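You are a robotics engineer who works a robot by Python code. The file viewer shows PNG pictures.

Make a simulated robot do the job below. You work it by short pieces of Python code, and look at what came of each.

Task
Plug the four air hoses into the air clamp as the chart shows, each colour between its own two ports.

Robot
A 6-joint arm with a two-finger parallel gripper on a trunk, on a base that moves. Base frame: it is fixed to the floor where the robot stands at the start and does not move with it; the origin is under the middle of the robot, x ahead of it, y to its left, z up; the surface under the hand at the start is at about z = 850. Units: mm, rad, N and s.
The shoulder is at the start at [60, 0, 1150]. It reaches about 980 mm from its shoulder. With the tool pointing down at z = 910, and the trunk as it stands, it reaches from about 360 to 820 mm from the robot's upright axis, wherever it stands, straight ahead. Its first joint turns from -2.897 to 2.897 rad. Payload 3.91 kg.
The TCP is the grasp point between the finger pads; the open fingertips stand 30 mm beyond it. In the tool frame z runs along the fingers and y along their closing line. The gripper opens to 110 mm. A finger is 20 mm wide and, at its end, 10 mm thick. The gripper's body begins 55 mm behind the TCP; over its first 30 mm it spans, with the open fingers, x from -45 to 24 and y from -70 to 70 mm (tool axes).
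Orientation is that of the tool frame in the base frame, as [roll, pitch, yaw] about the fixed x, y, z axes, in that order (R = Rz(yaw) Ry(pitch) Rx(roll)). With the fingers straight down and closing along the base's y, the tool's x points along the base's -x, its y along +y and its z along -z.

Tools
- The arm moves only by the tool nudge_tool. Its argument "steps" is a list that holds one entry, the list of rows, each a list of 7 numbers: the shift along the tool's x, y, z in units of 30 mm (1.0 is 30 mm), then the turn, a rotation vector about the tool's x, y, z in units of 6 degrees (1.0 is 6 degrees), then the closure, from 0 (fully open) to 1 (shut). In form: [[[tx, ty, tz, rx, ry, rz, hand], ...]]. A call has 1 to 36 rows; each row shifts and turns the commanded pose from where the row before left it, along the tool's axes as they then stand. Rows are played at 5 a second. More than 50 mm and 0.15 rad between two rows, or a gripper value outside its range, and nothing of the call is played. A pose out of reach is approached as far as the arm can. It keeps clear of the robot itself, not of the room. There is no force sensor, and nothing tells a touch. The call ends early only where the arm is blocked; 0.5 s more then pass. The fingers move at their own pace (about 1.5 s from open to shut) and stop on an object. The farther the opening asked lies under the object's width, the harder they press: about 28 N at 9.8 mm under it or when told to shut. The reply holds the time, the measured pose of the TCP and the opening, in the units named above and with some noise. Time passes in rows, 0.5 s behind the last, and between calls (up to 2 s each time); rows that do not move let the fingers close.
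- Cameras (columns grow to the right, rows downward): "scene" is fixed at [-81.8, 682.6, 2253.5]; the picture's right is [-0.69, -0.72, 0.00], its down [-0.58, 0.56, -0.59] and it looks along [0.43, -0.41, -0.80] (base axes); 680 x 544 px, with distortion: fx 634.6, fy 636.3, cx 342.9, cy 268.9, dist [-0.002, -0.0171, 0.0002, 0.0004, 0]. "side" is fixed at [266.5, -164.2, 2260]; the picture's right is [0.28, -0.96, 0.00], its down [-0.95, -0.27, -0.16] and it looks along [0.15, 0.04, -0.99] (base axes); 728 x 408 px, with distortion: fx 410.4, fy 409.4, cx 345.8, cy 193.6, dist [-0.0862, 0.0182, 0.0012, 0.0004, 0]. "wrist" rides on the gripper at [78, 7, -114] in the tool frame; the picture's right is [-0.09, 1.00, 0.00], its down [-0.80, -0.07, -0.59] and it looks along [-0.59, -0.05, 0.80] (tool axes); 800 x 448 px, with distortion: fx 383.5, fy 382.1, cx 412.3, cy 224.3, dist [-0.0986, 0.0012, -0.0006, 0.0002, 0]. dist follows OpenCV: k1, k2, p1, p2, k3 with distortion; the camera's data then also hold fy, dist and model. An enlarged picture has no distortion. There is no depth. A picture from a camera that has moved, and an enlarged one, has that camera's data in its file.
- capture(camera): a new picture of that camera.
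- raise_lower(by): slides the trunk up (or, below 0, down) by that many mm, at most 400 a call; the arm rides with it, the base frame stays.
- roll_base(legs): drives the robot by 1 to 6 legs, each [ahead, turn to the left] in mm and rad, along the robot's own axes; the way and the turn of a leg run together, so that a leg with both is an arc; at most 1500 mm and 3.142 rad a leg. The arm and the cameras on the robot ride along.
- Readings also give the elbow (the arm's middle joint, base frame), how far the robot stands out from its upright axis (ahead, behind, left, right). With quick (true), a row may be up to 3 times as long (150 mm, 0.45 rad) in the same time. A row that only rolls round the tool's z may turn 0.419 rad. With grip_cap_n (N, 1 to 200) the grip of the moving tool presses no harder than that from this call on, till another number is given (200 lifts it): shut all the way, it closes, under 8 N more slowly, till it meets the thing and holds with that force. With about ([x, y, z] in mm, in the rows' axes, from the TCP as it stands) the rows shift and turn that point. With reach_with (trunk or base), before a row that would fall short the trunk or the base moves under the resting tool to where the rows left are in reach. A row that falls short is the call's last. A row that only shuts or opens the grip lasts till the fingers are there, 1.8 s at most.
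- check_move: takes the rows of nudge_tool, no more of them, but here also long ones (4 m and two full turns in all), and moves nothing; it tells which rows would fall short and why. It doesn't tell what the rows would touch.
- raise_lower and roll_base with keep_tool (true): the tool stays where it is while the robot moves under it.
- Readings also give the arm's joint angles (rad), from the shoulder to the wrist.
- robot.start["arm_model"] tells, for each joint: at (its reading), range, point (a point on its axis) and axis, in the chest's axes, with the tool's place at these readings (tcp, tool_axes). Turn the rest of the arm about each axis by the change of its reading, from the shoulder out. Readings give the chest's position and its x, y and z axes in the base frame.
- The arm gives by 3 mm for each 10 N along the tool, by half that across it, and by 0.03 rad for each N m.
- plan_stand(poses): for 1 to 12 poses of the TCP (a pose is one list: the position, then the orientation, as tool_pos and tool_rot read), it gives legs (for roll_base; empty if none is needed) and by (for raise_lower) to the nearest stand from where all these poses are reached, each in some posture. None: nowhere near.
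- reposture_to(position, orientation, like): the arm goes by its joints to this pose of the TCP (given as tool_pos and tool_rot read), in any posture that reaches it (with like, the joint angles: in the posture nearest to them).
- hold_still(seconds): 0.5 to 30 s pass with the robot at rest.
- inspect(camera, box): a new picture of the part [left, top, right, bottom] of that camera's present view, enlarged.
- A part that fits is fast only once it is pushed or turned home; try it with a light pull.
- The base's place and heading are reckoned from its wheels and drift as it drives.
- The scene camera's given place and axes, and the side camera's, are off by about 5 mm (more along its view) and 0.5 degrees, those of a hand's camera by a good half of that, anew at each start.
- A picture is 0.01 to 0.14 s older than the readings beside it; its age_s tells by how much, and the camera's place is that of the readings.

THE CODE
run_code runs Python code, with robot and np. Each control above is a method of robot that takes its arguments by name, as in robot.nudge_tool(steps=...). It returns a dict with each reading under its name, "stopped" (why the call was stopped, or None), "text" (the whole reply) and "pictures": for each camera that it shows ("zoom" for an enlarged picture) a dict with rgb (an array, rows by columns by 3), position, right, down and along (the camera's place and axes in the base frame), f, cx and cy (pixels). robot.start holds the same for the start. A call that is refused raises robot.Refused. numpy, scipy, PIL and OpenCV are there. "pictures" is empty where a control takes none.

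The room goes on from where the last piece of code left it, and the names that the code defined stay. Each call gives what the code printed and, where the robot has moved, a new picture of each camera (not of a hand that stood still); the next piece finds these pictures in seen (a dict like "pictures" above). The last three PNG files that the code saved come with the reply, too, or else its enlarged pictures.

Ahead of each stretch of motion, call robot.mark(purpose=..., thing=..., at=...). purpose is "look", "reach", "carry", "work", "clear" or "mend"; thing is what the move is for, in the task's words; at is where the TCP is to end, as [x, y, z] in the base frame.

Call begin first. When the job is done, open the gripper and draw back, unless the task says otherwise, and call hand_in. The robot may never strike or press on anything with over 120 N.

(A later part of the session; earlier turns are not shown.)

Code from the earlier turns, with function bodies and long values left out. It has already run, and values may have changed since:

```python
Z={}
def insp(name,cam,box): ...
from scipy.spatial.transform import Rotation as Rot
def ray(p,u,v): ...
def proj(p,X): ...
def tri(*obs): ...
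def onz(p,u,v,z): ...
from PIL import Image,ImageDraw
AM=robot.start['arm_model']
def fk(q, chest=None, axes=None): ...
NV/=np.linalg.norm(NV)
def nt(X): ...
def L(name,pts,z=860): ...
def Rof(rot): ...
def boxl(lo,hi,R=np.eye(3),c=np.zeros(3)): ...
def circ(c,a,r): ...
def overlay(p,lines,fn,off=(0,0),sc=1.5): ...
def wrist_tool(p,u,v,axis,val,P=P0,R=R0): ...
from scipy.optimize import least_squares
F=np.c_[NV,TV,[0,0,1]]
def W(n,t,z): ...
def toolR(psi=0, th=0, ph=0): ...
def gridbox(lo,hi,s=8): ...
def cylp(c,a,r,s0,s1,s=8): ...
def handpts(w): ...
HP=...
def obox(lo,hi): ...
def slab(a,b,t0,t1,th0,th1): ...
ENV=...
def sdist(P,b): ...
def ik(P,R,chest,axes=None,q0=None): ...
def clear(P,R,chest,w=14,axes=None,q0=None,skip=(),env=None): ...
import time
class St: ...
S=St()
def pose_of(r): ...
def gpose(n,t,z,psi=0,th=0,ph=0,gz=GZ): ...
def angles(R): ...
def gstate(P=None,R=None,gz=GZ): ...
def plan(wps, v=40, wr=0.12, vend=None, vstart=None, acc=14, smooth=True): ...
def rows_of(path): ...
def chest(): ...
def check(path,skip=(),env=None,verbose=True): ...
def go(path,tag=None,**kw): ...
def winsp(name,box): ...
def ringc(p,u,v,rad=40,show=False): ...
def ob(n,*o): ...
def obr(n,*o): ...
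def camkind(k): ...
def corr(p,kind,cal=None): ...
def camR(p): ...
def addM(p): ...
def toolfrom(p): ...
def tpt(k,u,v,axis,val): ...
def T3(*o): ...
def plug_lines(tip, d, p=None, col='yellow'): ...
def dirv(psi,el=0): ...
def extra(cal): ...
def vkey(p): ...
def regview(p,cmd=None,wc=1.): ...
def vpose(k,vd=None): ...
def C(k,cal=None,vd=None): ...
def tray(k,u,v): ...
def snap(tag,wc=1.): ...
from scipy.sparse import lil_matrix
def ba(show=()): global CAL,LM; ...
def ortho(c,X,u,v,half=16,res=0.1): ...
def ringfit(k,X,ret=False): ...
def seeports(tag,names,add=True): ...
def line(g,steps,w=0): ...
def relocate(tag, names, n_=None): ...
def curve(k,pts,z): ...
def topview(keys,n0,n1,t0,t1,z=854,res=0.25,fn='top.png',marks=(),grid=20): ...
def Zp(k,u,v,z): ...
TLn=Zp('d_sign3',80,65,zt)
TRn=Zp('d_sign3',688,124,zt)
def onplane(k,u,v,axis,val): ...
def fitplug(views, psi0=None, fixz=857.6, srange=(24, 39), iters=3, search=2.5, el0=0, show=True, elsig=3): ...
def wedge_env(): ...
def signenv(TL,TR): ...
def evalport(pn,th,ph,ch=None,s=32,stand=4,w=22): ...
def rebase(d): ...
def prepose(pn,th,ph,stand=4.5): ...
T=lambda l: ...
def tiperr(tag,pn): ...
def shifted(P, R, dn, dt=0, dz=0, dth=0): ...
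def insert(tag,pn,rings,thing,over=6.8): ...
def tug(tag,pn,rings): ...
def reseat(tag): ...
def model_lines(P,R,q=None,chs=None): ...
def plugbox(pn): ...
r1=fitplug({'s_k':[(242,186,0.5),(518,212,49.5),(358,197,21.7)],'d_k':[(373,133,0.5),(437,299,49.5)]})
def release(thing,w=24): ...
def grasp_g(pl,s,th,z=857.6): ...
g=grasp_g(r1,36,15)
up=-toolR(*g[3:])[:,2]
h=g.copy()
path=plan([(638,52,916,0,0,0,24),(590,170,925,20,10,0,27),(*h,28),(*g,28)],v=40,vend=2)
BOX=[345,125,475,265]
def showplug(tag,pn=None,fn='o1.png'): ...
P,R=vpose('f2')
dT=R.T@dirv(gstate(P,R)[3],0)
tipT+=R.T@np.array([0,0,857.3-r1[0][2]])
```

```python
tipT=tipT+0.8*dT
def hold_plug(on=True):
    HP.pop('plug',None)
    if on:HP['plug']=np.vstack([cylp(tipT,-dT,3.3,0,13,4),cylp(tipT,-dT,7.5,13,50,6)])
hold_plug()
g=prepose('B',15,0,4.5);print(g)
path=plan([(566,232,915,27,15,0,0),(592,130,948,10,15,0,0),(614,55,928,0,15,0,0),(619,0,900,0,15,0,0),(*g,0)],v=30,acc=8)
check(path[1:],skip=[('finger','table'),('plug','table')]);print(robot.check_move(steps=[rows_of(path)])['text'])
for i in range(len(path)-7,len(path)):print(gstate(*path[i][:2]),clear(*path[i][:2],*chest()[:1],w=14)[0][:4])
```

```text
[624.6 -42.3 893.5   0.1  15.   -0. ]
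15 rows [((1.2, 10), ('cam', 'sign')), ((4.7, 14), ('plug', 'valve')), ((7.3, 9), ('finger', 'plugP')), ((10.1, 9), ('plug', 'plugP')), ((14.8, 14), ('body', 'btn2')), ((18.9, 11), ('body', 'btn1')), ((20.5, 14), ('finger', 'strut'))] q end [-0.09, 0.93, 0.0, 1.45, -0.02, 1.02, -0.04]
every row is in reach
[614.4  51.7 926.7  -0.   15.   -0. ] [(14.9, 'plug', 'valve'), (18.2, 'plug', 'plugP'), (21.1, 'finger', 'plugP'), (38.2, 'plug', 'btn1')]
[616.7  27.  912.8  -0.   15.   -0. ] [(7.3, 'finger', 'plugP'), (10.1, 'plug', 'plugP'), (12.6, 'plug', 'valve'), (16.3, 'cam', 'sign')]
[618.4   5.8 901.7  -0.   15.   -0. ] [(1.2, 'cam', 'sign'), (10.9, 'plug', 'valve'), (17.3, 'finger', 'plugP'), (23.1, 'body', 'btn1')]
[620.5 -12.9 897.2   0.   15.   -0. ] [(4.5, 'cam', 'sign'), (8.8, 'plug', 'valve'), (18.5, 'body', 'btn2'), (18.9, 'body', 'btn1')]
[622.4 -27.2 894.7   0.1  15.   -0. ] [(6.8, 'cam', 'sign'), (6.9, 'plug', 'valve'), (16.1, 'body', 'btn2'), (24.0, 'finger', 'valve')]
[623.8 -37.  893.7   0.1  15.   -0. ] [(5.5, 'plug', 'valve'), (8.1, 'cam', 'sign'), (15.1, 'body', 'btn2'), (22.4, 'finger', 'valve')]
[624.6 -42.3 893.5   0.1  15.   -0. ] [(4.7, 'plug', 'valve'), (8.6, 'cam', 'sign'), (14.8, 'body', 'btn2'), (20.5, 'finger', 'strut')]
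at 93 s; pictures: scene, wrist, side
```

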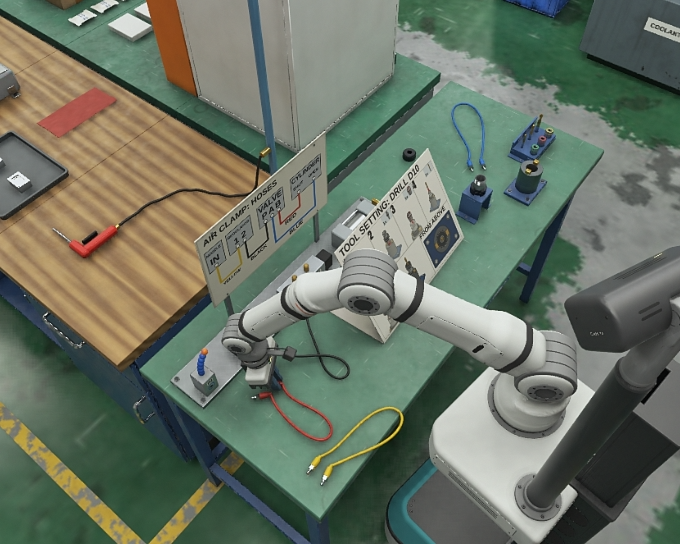

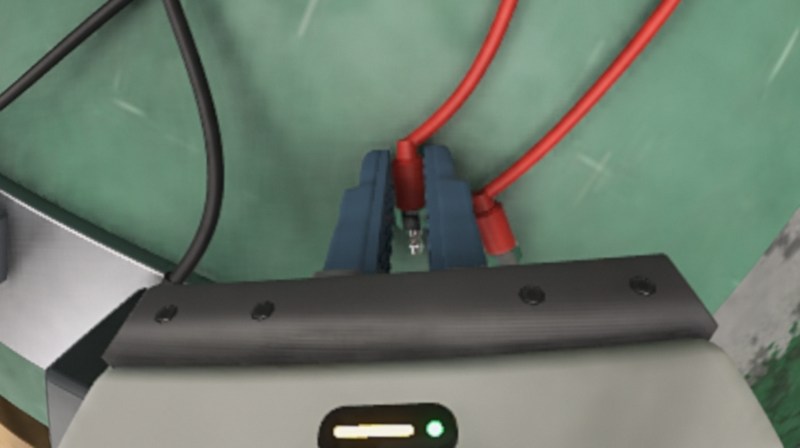

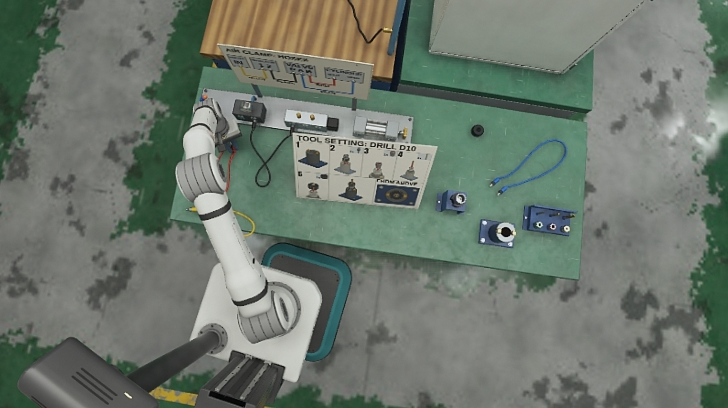

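```python
_p=np.array(AM['point']);L1=np.linalg.norm(_p[3]-_p[1]);L2=np.linalg.norm(_p[5]-_p[3]);OFFA=np.arccos(np.dot((_p[5]-_p[3])/L2,AM['axis'][4]/np.linalg.norm(AM['axis'][4])))
def shoulder(ch=None,ax=None):
    if ch is None:ch,ax=chest()
    return ch+np.array(ax).T@[60,0,0]
def armgeo(P,R,sh):
    w=P-205*R[:,2];v=w-sh;h=np.hypot(v[0],v[1]);u=np.array([v[0],v[1],0])/h;D=np.linalg.norm(v)
    a=np.arccos(np.clip((L2**2+D**2-L1**2)/(2*L2*D),-1,1));el=np.arctan2(-v[2],h)+a+OFFA
    back=-u*np.cos(el)+np.array([0,0,np.sin(el)]);ax=np.cross(back,R[:,2]);ax/=np.linalg.norm(ax)+1e-9
    return w,back,ax,D
def thin(v,n=140):
    if len(v)<=n:return v
    idx=[0];d=np.linalg.norm(v-v[0],axis=1)
    from scipy.spatial import ConvexHull
    for i in list(ConvexHull(v,qhull_options='QJ').vertices[:0])+list(range(n)):
        j=d.argmax();idx.append(j);d=np.minimum(d,np.linalg.norm(v-v[j],axis=1))
    return v[idx]
_th=np.linspace(0,2*np.pi,20,endpoint=False)
def cylf(c,a,r,ss):
    u=np.cross(a,[0.1,1,0.05] if abs(a[1])<0.7 else [0.05,0.1,1]);u/=np.linalg.norm(u);v=np.cross(a,u)
    return (c+np.outer(ss,a)[:,None]+r*(np.outer(np.cos(_th),u)+np.outer(np.sin(_th),v))[None]).reshape(-1,3)
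def optpath(K,w=14,d0=20,fix=(),keys=None,skip=(),wsm=1.0,sh=None,wts={},wnom=None,nfev=30,sub=2):
    K=np.array(K,float);N=len(K);sh=shoulder() if sh is None else sh
    hp=handpts(w);names=list(hp)+['wrist','fore'];loc=np.vstack(list(hp.values()));cnt=[len(v) for v in hp.values()]+[20*5,20*14];off=np.r_[0,np.cumsum(cnt)][:-1]
    keys=keys or [k for k in ENV if k not in('holder',)];Wm=np.array([[0 if (a,b) in skip else wts.get((a,b),wts.get(b,1)) for a in names] for b in keys],float)
    def dist(y):
        P,R=gpose(*y);wc,back,ax,D=armgeo(P,R,sh)
        V=np.vstack([loc@R.T+P,cylf(wc,ax,35,[-36,-24,0,24,36]),cylf(wc,back,37,np.linspace(30,200,10)),cylf(wc,back,47,np.linspace(200,330,4))])@F
        return np.array([np.minimum.reduceat(sdist(V,ENV[k]),off) for k in keys]),D
    sc=np.array([1,1,1,2.5,2.5,2.5]);wn=np.array(wnom if wnom is not None else[.03,.1,.03,.05,.05,.05])
    def full(x):
        Y=K.copy();Y[1:-1]=x.reshape(-1,6);return Y
    def samp(Y):return [Y[i]+(Y[i+1]-Y[i])*j/sub for i in range(N-1) for j in range(sub)][1:]
    cache={}
    def cost(y):
        k=y.tobytes()
        if k not in cache:
            d,D=dist(y);h=np.maximum(0,d0-d)*Wm;cache[k]=np.r_[(h*h/d0).ravel()*1.5,max(0,D-755)]
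        return cache[k]
    def f(x):
        Y=full(x);return np.r_[np.concatenate([cost(y) for y in samp(Y)]),(np.diff(Y,2,axis=0)*sc*0.25*wsm).ravel(),((Y-K)*wn).ravel()]
    m=len(keys)*len(names)+1;ns=(N-1)*sub-1;Sp=lil_matrix((ns*m+6*(N-2)+6*N,6*(N-2)))
    for i in range(1,N-1):
        c=slice(6*(i-1),6*i);Sp[max(0,(i-1)*sub)*m:min(ns,(i+1)*sub-1)*m,c]=1
        Sp[ns*m+6*max(0,i-2):ns*m+6*min(N-2,i+1),c]=1;Sp[ns*m+6*(N-2)+6*i:ns*m+6*(N-2)+6*i+6,c]=1
    s=least_squares(f,K[1:-1].ravel(),jac_sparsity=Sp,diff_step=None,x_scale=np.tile(1/sc,N-2),max_nfev=nfev,ftol=1e-3)
    Y=full(s.x)
    for y in Y:
        d,D=dist(y);o=np.dstack(np.unravel_index(np.argsort(np.where(Wm>0,d,999).ravel())[:3],d.shape))[0]
        print(y,[(round(float(d[i,j]),1),names[j],keys[i]) for i,j in o],int(D))
    return Y
t0=time.time()
g=prepose('B',15,0,4.0)
K=[(600,110,945,8,15,0),(610,80,936,4,15,0),(614,55,928,0,15,0),(617,28,914,0,15,0),(619,4,900,0,15,0),(622,-20,895,0,15,0),g]
YB=optpath(K,keys=['sign','strut','chart','valve','btn1','btn2','plugP','rail'],wts={('plug','valve'):0.6});print(time.time()-t0)
```

```text
[600. 110. 945.   8.  15.   0.] [(49.3, 'plug', 'valve'), (57.6, 'wrist', 'chart'), (57.9, 'finger', 'plugP')] 613
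[600.2  82.2 940.2   2.8  18.5   1.7] [(31.0, 'plug', 'valve'), (40.1, 'plug', 'plugP'), (40.5, 'finger', 'plugP')] 622
[601.3  55.6 934.2  -1.7  21.5   3.1] [(23.5, 'plug', 'plugP'), (28.4, 'plug', 'valve'), (32.9, 'wrist', 'chart')] 631
[604.3  30.7 925.5  -4.7  23.6   3.8] [(16.5, 'plug', 'plugP'), (22.9, 'wrist', 'chart'), (23.0, 'finger', 'plugP')] 640
[610.3   8.1 912.9  -5.6  24.2   3.6] [(15.8, 'wrist', 'chart'), (16.7, 'cam', 'sign'), (19.2, 'plug', 'valve')] 647
[618.1 -16.1 903.2  -3.8  22.4   2.1] [(11.3, 'plug', 'valve'), (15.3, 'body', 'btn2'), (16.4, 'wrist', 'chart')] 648
[625.1 -42.3 893.5   0.1  15.   -0. ] [(4.2, 'plug', 'valve'), (9.1, 'cam', 'sign'), (14.8, 'body', 'btn2')] 627
5.5658533573150635
at 93 s; pictures: none, as the robot has not moved
```

```python
robot.mark(purpose="carry",thing="red hose to valve port B",at=gpose(g[0]+17,*g[1:])[0].round().tolist())
def slowtail(wps,v,vt,n_last):pass
path=plan([(566,232,915,27,15,0,0),(590,150,946,13,15,0,0)]+[(*y,0) for y in YB[1:]],v=28,acc=5,vend=3,vstart=10)
check(path[1:],skip=[('finger','table'),('plug','table')])
r=go(path);snap('f3');rings=['A','B','SHUT','OPEN'];relocate('f3',rings);e=showplug('f3','B')
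```

```text
18 rows [((4.2, 17), ('plug', 'valve')), ((9.1, 17), ('cam', 'sign')), ((13.5, 14), ('body', 'btn2')), ((13.8, 12), ('wrist', 'chart')), ((16.4, 12), ('body', 'btn1')), ((17.1, 10), ('plug', 'plugP')), ((18.4, 11), ('finger', 'plugP'))] q end [-0.09, 0.93, 0.0, 1.45, -0.02, 1.02, -0.04]
t 96.8 cmd [625.1 -42.3 893.5   0.1  15.   -0. ] meas [626.1 -44.3 894.3   0.1  14.8  -0.2] w 12.5 chest [-0.4, -0.3, 1149.5]
cam-derived [626.3 -43.8 894.4   0.3  14.9  -0.1] fused [625.8 -43.5 894.    0.1  14.9  -0.1]
rings [('A', np.float64(8.95), 72), ('B', np.float64(9.01), 35), ('SHUT', np.float64(9.02), 71)] res 0.4 G [625.3 -42.4 894.3   0.2  14.9  -0.1]
tip - port (n,t,z) [-3.7 -0.1  0.9] dir [100.    0.3   0.3]
at 97 s; pictures: scene, wrist, side, o1.png
```

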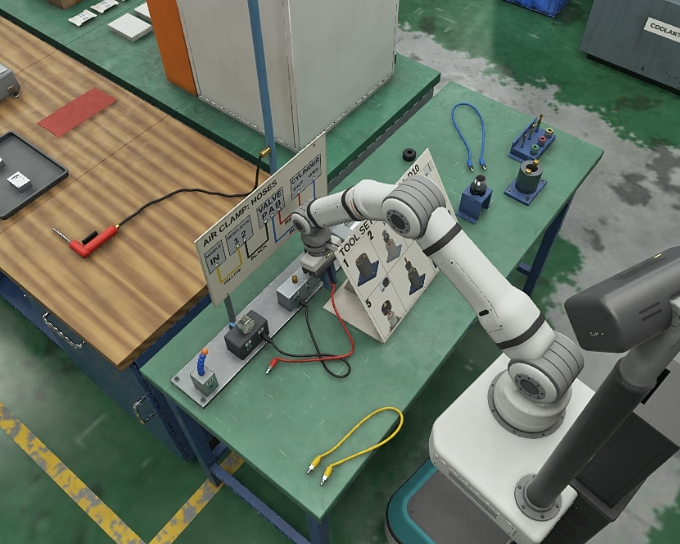

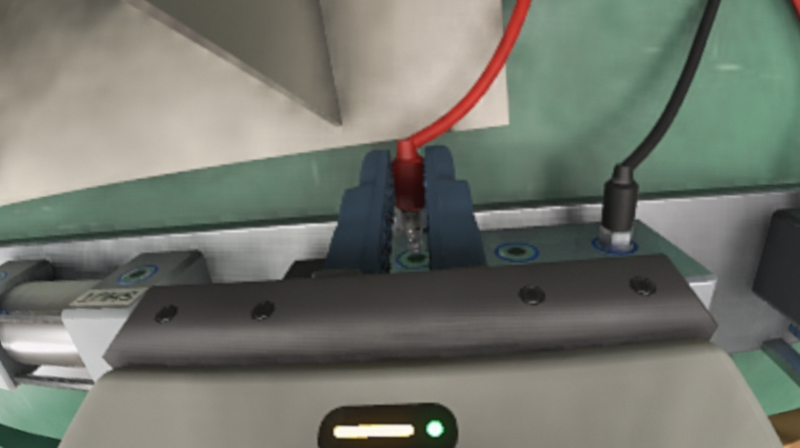

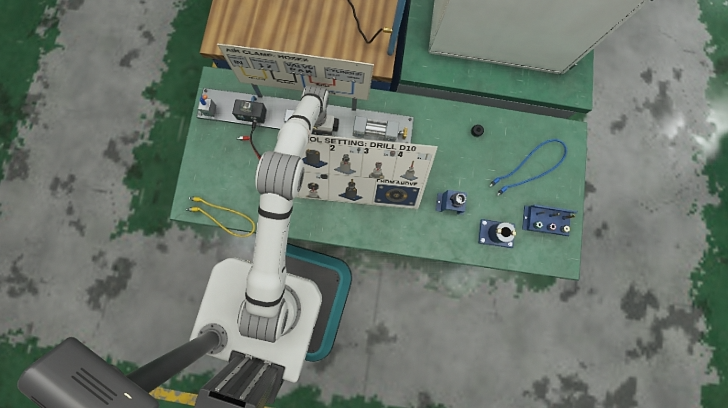

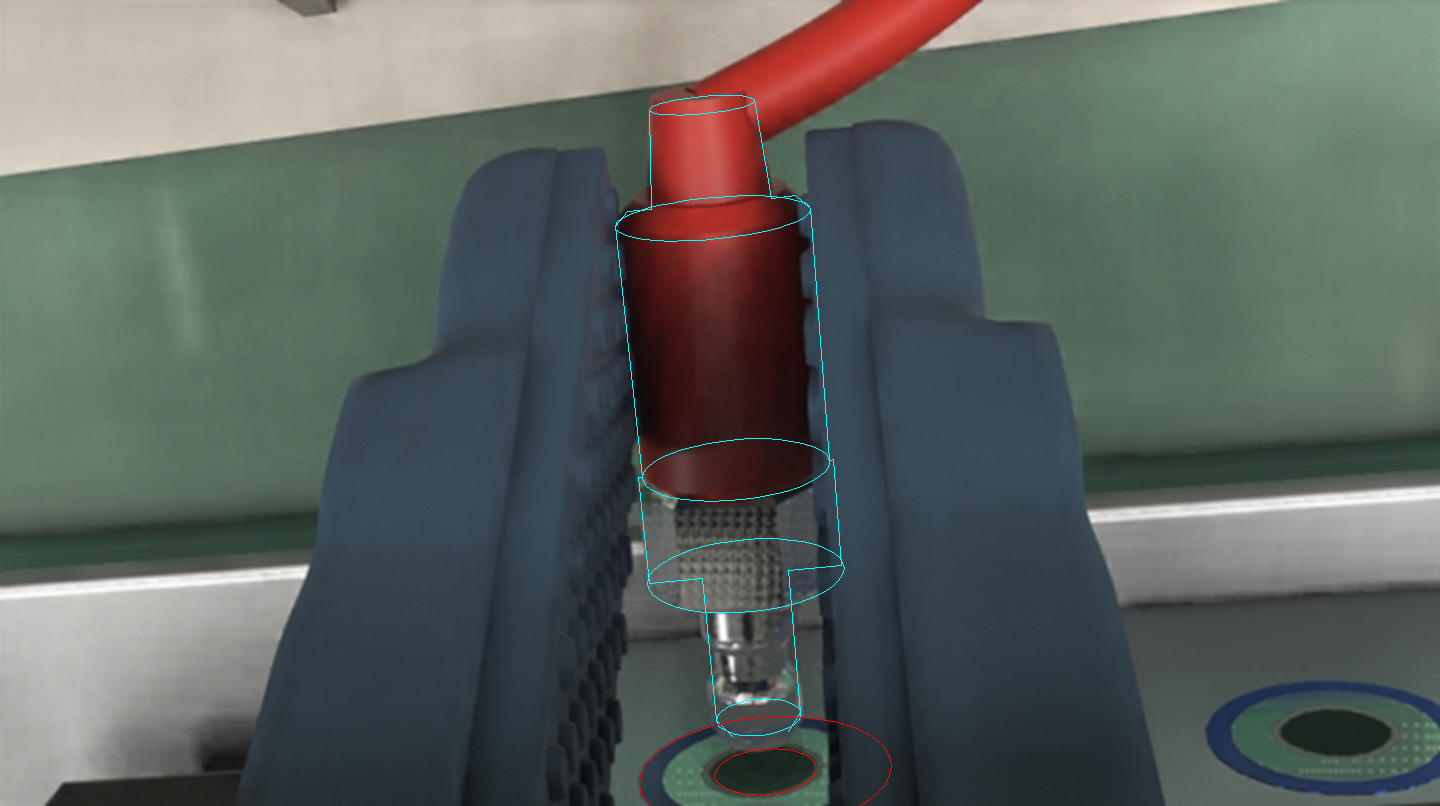

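```python
if insert('f3','B',rings,"push red hose into valve port B"):showplug('f3h','B')
```

```text
err [-3.7 -0.1  0.9]
t 98.2 cmd [634.8 -42.2 892.6   0.1  15.   -0. ] meas [632.4 -41.4 893.4  -0.   15.2  -0. ] w 12.5 chest [-0.7, -0.7, 1149.6]
cam-derived [633.2 -42.4 894.5   0.1  15.3  -0. ] fused [633.1 -41.9 893.8   0.   15.2  -0. ]
rings [('A', np.float64(8.94), 72), ('B', np.float64(9.0), 21), ('SHUT', np.float64(9.0), 69)] res 0.3 G [632.5 -42.1 893.7   0.   15.2   0. ]
after entry [3.5 0.1 0.1]
LAG: stop
at 98 s; pictures: scene, wrist, side, 247_zoom.png, 248_zoom.png, 249_zoom.png
```

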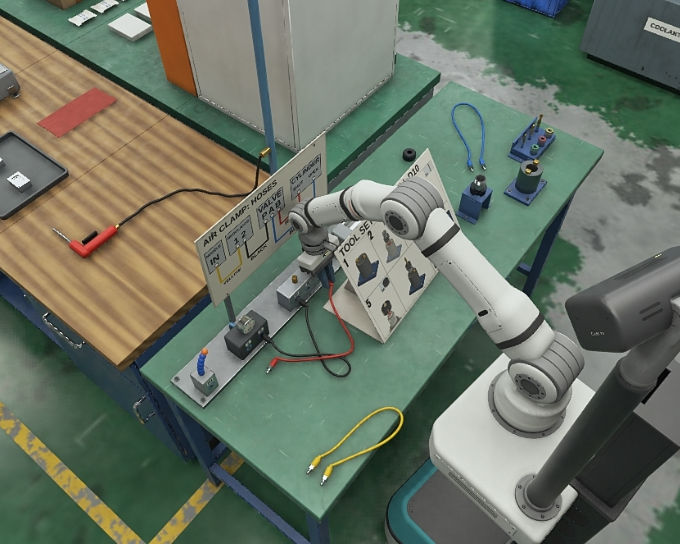

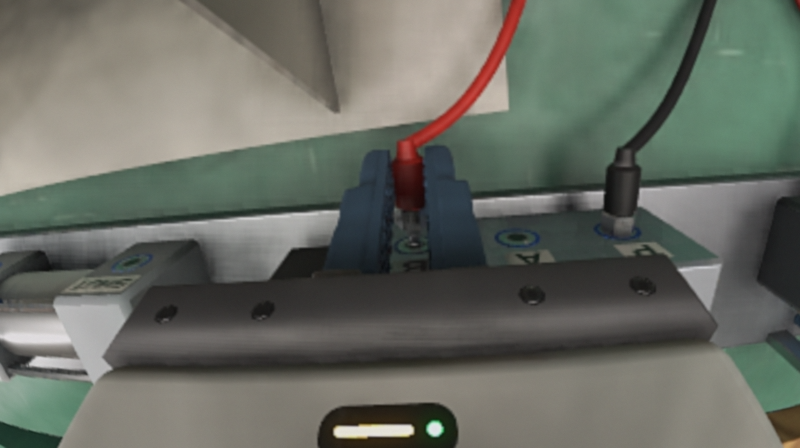

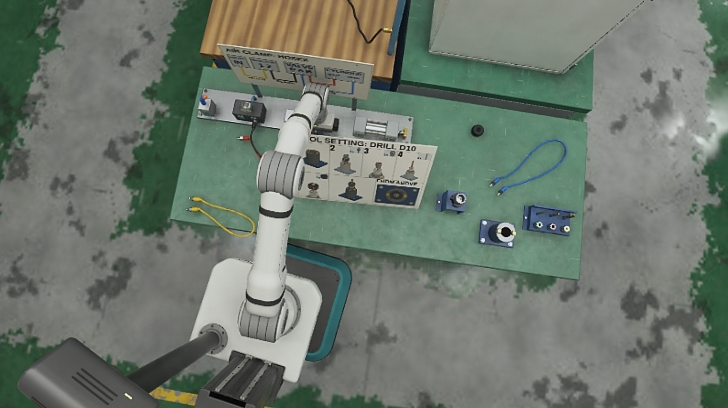

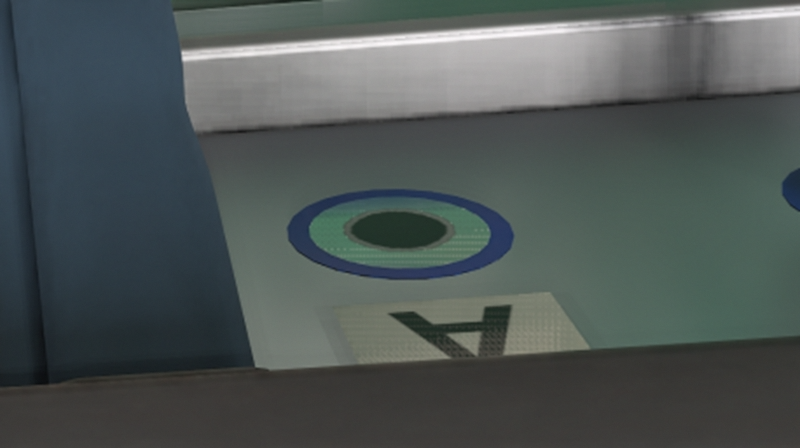

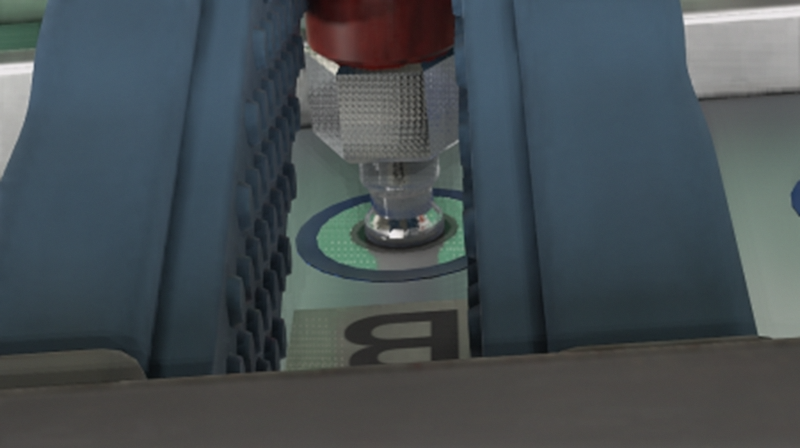

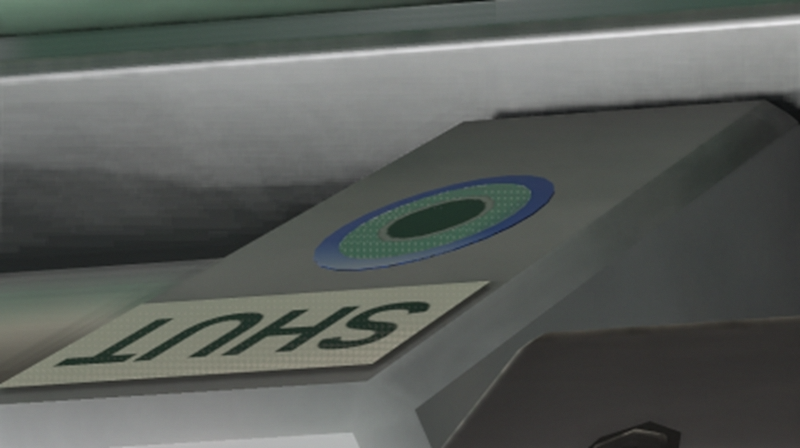

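```python
def press(tag,pn,rings,over=6.8):
    d=[(-4,-0.2),(-1,-0.5),(2,-0.7),(4.5,-0.9),(over,-1.0),(over,-1.0)]
    go([(*shifted(*S.seat,x,0,0,a),0) for x,a in d])
    snap(tag+'h',0.01);relocate(tag+'h',rings);return showplug(tag+'h',pn)
S.seat=shifted(*S.seat,0,0,0.6)
press('f3','B',['A','SHUT'])
```

```text
t 99.5 cmd [648.6 -42.2 893.2   0.1  14.   -0. ] meas [643.8 -43.  893.7   0.   15.1  -0.1] w 12.5 chest [-1.2, -0.6, 1150.4]
cam-derived [643.4 -42.7 894.5   0.1  15.2  -0.1] fused [643.6 -42.9 894.1   0.1  15.1  -0.1]
rings [('A', np.float64(8.81), 72), ('SHUT', np.float64(8.85), 70)] res 0.2 G [642.2 -42.3 893.6   0.   15.1  -0.2]
tip - port (n,t,z) [13.1 -0.1  0. ] dir [100.    0.1  -0.1]
at 100 s; pictures: scene, wrist, side, o1.png
```

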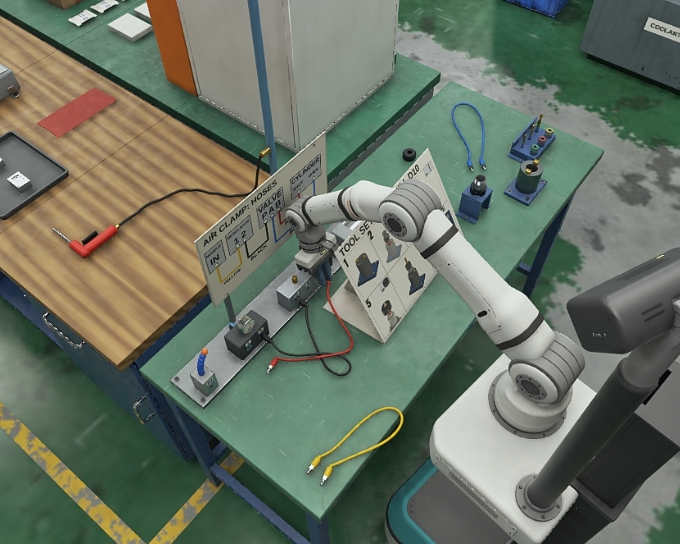

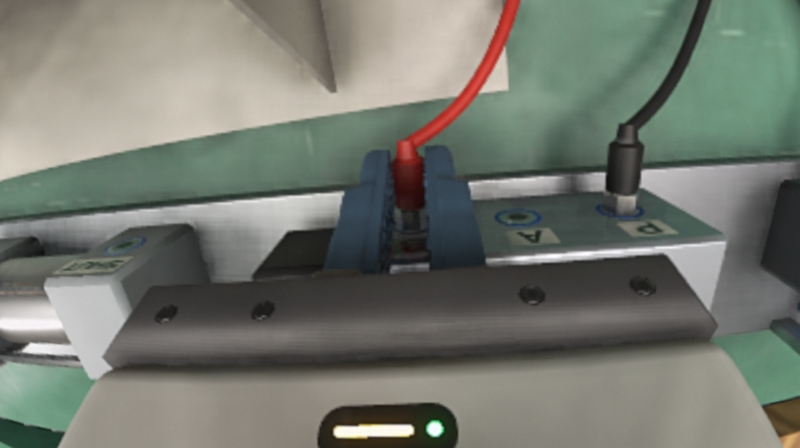

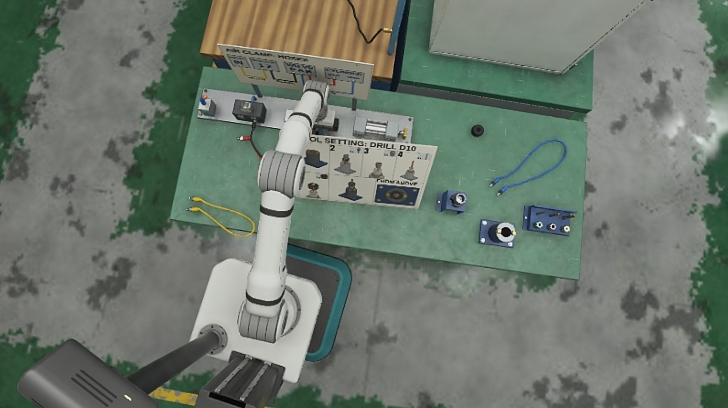

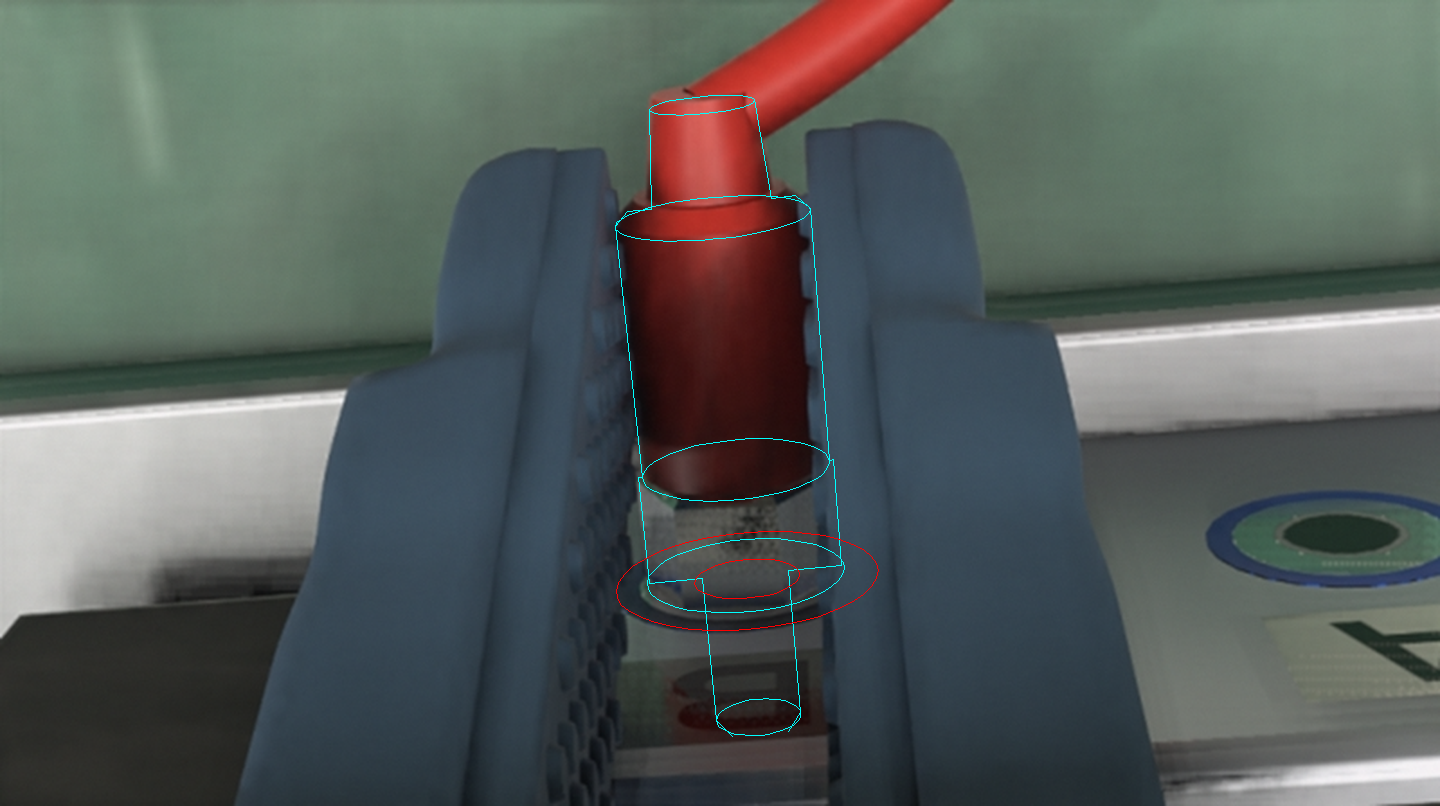

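```python
reseat('f3h');tug('f3','B',['A','SHUT'])
insp('s_k','scene',[250,345,300,385]);insp('d_k','side',[222,122,266,152]);insp('s_w','scene',[245,270,385,390])
Image.fromarray(Z['s_k']['rgb']).save('o1.png');Image.fromarray(Z['d_k']['rgb']).save('o2.png');Image.fromarray(Z['s_w']['rgb']).save('o3.png')
```

```text
reseat [ 0.4 -0.1  0.4]
t 100.4 cmd [638.9 -42.3 893.6   0.1  15.5  -0. ] meas [643.8 -43.1 893.7   0.1  15.   -0.3] w 12.5 chest [2.2, -0.1, 1149.7]
cam-derived [642.4 -43.4 891.7   0.1  15.1  -0.3] fused [643.1 -43.2 892.7   0.1  15.   -0.3]
rings [('A', np.float64(8.88), 72), ('SHUT', np.float64(8.97), 68)] res 0.4 G [642.2 -42.4 893.5   0.1  15.   -0.2]
tip - port (n,t,z) [13.1 -0.1  0. ] dir [100.    0.2   0.1]
at 100 s; pictures: scene, wrist, side, o1.png, o2.png, o3.png
```

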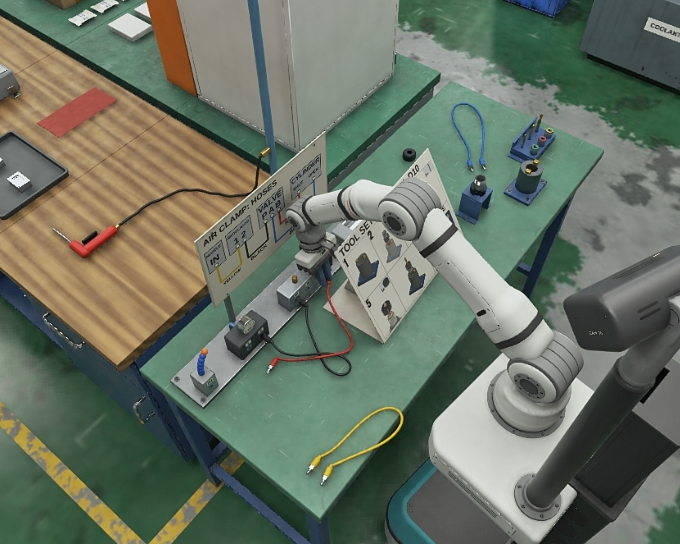

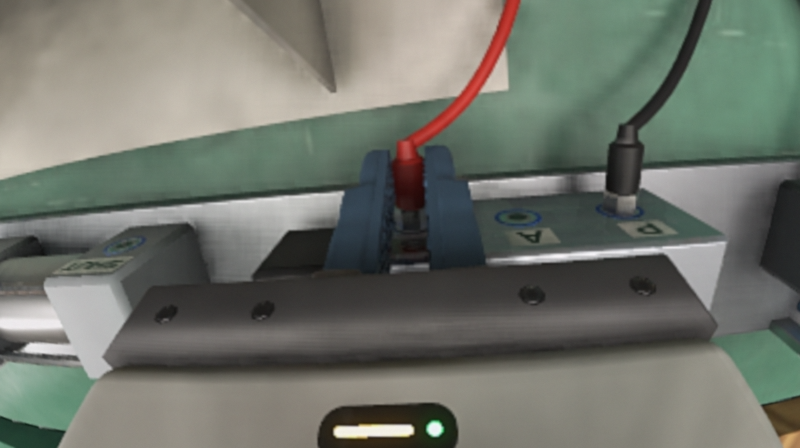

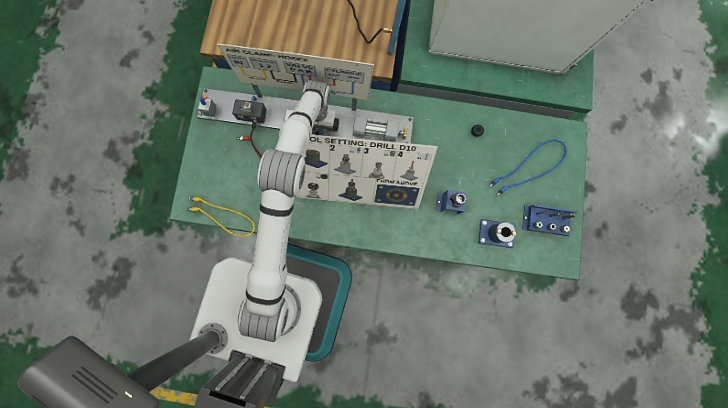

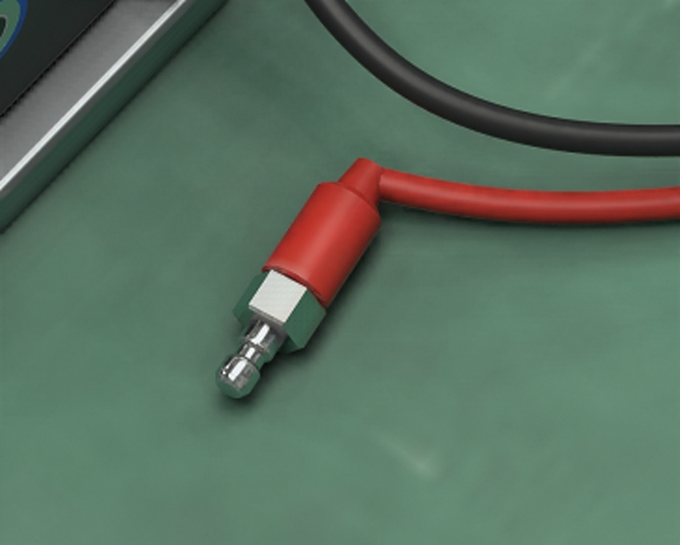

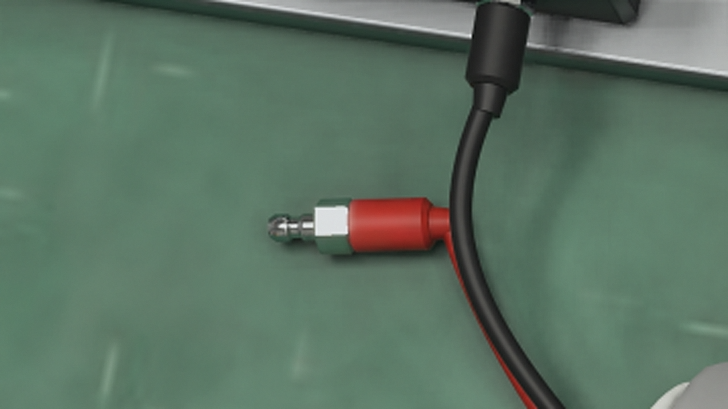

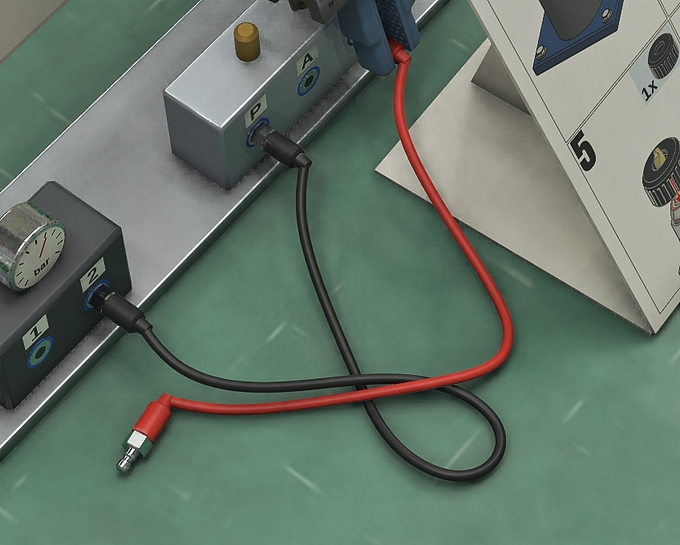

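```python
r2=fitplug({'s_k':[(232,390,0.7),(366,166,49.5)],'d_k':[(268,227,0.5),(351,225,21.7)]})
def signenv(TL,TR):
    a=np.array(TL);b=np.array(TR);ang=np.arctan2((a-b)[0],(a-b)[1]);Rz=Rot.from_euler('z',-ang).as_matrix();mid=np.r_[(a+b)/2,0]
    def mv(bx):c,h,R=bx;return(Rz@c+mid,h,Rz@R)
    return dict(sign=mv(slab((-151,852),(0.5,1116),-211,211,0,4)),rib1=mv(slab((32,853),(-31,1060),124,131,-60,0)),rib2=mv(slab((32,853),(-31,1060),-131,-124,-60,0)),splate=mv(obox((-151,-211,850),(41,211,854))))
ENV.pop('strut',None);ENV.update(signenv(TLn[:2],TRn[:2]));ENV['plugB']=plugbox('B');hold_plug(False)
best=[]
for th in(14,15.5,17,18.5):
    for ph in(-10,0,8,16,24):
        s=13+10/np.cos(np.radians(th))+33.6*np.tan(np.radians(th))/np.cos(np.radians(ph))+2.5
        o=evalport('SHUT',th,ph,s=s,w=20,stand=3.5);o2=[x for x in o if not(x[1]=='finger' and x[2]=='cyl')]
        best.append((o2[0][0],th,ph,round(s,1),o))
best.sort(reverse=True)
for b in best[:10]:print('   ',b[1:])
```

```text
tip [599.3 242.4 856.7] psi 100.4 el -1.5 r 6.75 grip(32) [605.  210.9 857.6] rms 0.57 32
    (14, 24, np.float64(35.0), [(3.2, 'finger', 'cyl'), (13.3, 'cam', 'sign'), (14.6, 'wrist', 'chart'), (16.1, 'cam', 'rib1')])
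    (15.5, 16, np.float64(35.6), [(2.1, 'finger', 'cyl'), (11.1, 'cam', 'sign'), (14.3, 'wrist', 'chart'), (19.7, 'finger', 'rail')])
    (15.5, 24, np.float64(36.1), [(3.2, 'finger', 'cyl'), (10.2, 'wrist', 'chart'), (15.6, 'cam', 'sign'), (17.5, 'finger', 'rail')])
    (17, 16, np.float64(36.6), [(2.2, 'finger', 'cyl'), (9.7, 'wrist', 'chart'), (13.5, 'cam', 'sign'), (19.7, 'finger', 'rail')])
    (17, 8, np.float64(36.3), [(1.9, 'finger', 'cyl'), (9.3, 'wrist', 'chart'), (10.4, 'cam', 'sign'), (21.4, 'flange', 'chart')])
    (14, 16, np.float64(34.5), [(2.0, 'finger', 'cyl'), (8.9, 'cam', 'sign'), (18.9, 'wrist', 'chart'), (19.9, 'finger', 'rail')])
    (15.5, 8, np.float64(35.3), [(1.9, 'finger', 'cyl'), (8.1, 'cam', 'sign'), (14.1, 'wrist', 'chart'), (22.2, 'finger', 'rail')])
    (15.5, 0, np.float64(35.2), [(3.0, 'finger', 'cyl'), (6.6, 'cam', 'sign'), (9.6, 'wrist', 'chart'), (24.9, 'finger', 'rail')])
    (15.5, -10, np.float64(35.3), [(1.8, 'finger', 'cyl'), (5.9, 'wrist', 'chart'), (6.8, 'cam', 'sign'), (21.6, 'finger', 'rail')])
    (17, 24, np.float64(37.2), [(3.2, 'finger', 'cyl'), (5.8, 'wrist', 'chart'), (17.5, 'finger', 'rail'), (17.9, 'cam', 'sign')])
at 100 s; pictures: fit.png
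```

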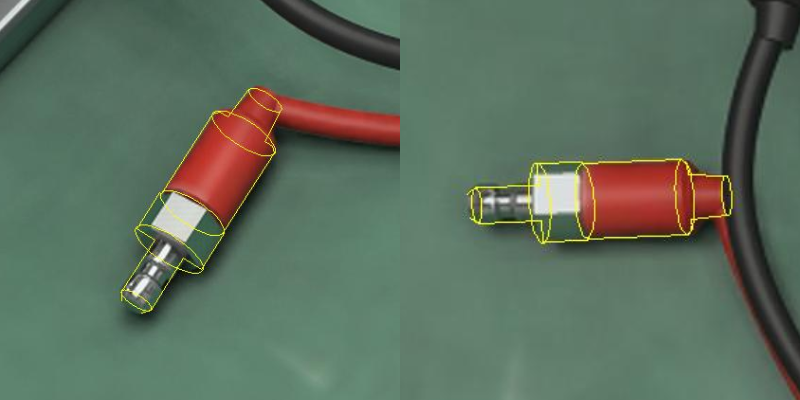

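```python
g0=gstate(*S.seat);g=grasp_g(r2,36,15,857.3);print(g0,g)
K=[g0,g0+[0,0,10,0,0,0],g0+[-2,4,22,0,1,0],(634,-10,925,0,18,3),(625,30,932,5,17,3),(615,70,935,15,15,0)]
YE=optpath(K,w=24,keys=['sign','rib1','chart','valve','btn1','btn2','plugP','plugB'],wts={('finger','plugB'):0.7,('finger','valve'):0.5})
h=g.copy();h[:3]+=nt(-toolR(*g[3:])[:,2])*32
path=plan([(*y,24) for y in YE[1:]]+[(606,160,935,68,15,0,27),(*h,28),(*g,28)],v=34,wr=0.14,vend=2,acc=8,vstart=4)
check(path,skip=[('finger','table')]);print(robot.check_move(steps=[rows_of(path)])['text'])
```

```text
[642.2 -42.3 893.6   0.1  15.   -0. ] [605.8 207.  857.3 100.4  15.    0. ]
[642.2 -42.3 893.6   0.1  15.   -0. ] [(4.4, 'finger', 'plugB'), (4.8, 'finger', 'valve'), (13.6, 'body', 'btn2')] 642
[641.4 -41.7 916.9  -0.   16.2   4.4] [(10.4, 'finger', 'plugB'), (10.6, 'finger', 'valve'), (14.8, 'cam', 'sign')] 644
[642.  -32.9 919.7   0.5  15.9   7.1] [(10.8, 'finger', 'valve'), (14.2, 'cam', 'sign'), (14.6, 'wrist', 'chart')] 643
[640.7  -4.6 920.    3.   16.1   7.6] [(12.5, 'finger', 'valve'), (14.6, 'cam', 'sign'), (15.0, 'wrist', 'chart')] 642
[630.4  30.8 927.2   8.2  15.7   4.7] [(18.8, 'finger', 'plugP'), (22.2, 'finger', 'valve'), (26.3, 'cam', 'sign')] 631
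[615.  70. 935.  15.  15.   0.] [(28.5, 'finger', 'plugP'), (36.5, 'finger', 'valve'), (44.6, 'wrist', 'chart')] 618
21 rows [((-0.7, 0), ('finger', 'plugB')), ((8.6, 0), ('finger', 'valve')), ((12.2, 20), ('body', 'reg')), ((13.3, 2), ('wrist', 'chart')), ((13.5, 15), ('finger', 'plug2')), ((14.3, 2), ('cam', 'sign')), ((16.9, 3), ('finger', 'plugP'))] q end [-0.61, 0.95, 0.0, 1.55, -0.37, 0.76, -0.99]
every row is in reach
at 100 s; pictures: scene, wrist, side
```

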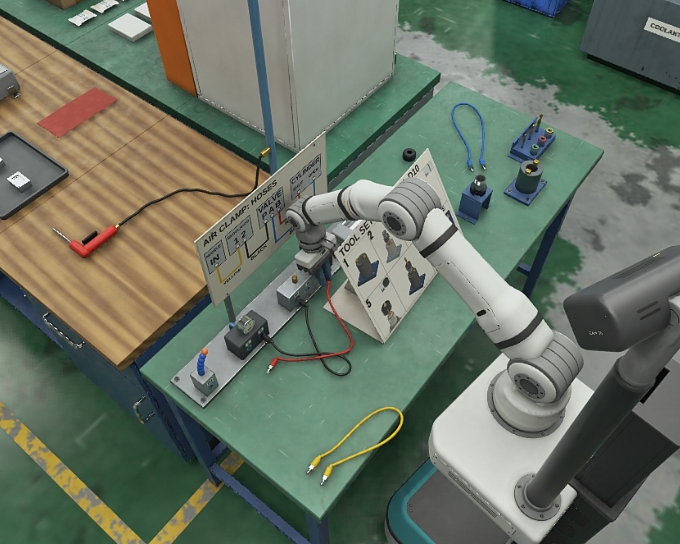

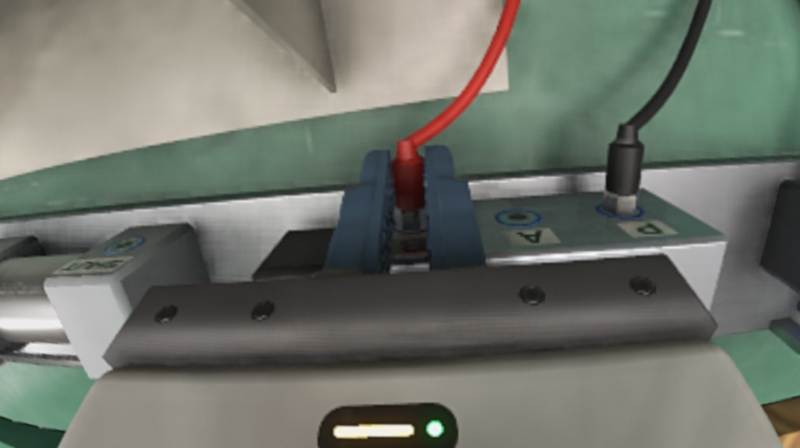

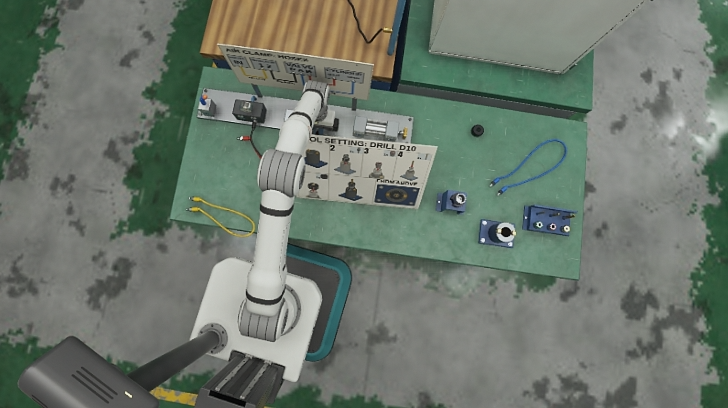

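```python
release("red hose, first plug")
robot.mark(purpose="reach",thing="red hose, second plug",at=gpose(*g)[0].round().tolist())
def seq(*parts):
    # chain several planned parts into one flowing path
    P,R,w=S.P,S.R,S.w;out=[]
    for wps,kw in parts:
        p=plan(wps,**kw);out+=p;S.P,S.R,S.w=p[-1]
    S.P,S.R,S.w=P,R,w;return out
path=seq(([(*YE[1],24),(*YE[2],24)],dict(v=10,vstart=6,vend=9)),([(*y,24) for y in YE[3:]]+[(606,160,935,68,15,0,27),(*h,28),(*g,28)],dict(v=34,wr=0.14,vend=2,acc=8,vstart=10)))
o=check(path,skip=[('finger','table')])
if o[0][0][0]>2:
    r=go(path);snap('g1');winsp('g1c',BOX)
    overlay(C('g1c'),plug_lines(r2[0],r2[1],C('g1c'),'cyan'),'o1.png',sc=1.8)
    P,R=vpose('g1');print(R.T@(r2[0]-P))
```

```text
t 101.0 cmd [642.2 -42.3 893.6   0.1  15.   -0. ] meas [641.5 -43.5 892.9   0.1  15.   -0.1] w 23.4 chest [0.1, 0.3, 1148.8]
24 rows [((4.3, 0), ('finger', 'plugB')), ((6.8, 0), ('finger', 'valve')), ((12.2, 23), ('body', 'reg')), ((12.4, 18), ('finger', 'plug2')), ((13.1, 4), ('wrist', 'chart')), ((14.2, 3), ('cam', 'sign')), ((16.7, 0), ('finger', 'solen'))] q end [-0.61, 0.95, 0.0, 1.54, -0.37, 0.76, -1.0]
t 106.3 cmd [605.8 207.  857.3 100.4  15.   -0. ] meas [606.2 207.3 857.3 100.6  15.2  -0. ] w 28.1 chest [-0.0, 0.2, 1148.7]
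cam-derived [607.5 206.4 858.1 100.7  15.3  -0. ] fused [606.5 206.9 857.6 100.6  15.2  -0. ]
[-35.2   0.6  17.3]
at 106 s; pictures: scene, wrist, side, o1.png
```

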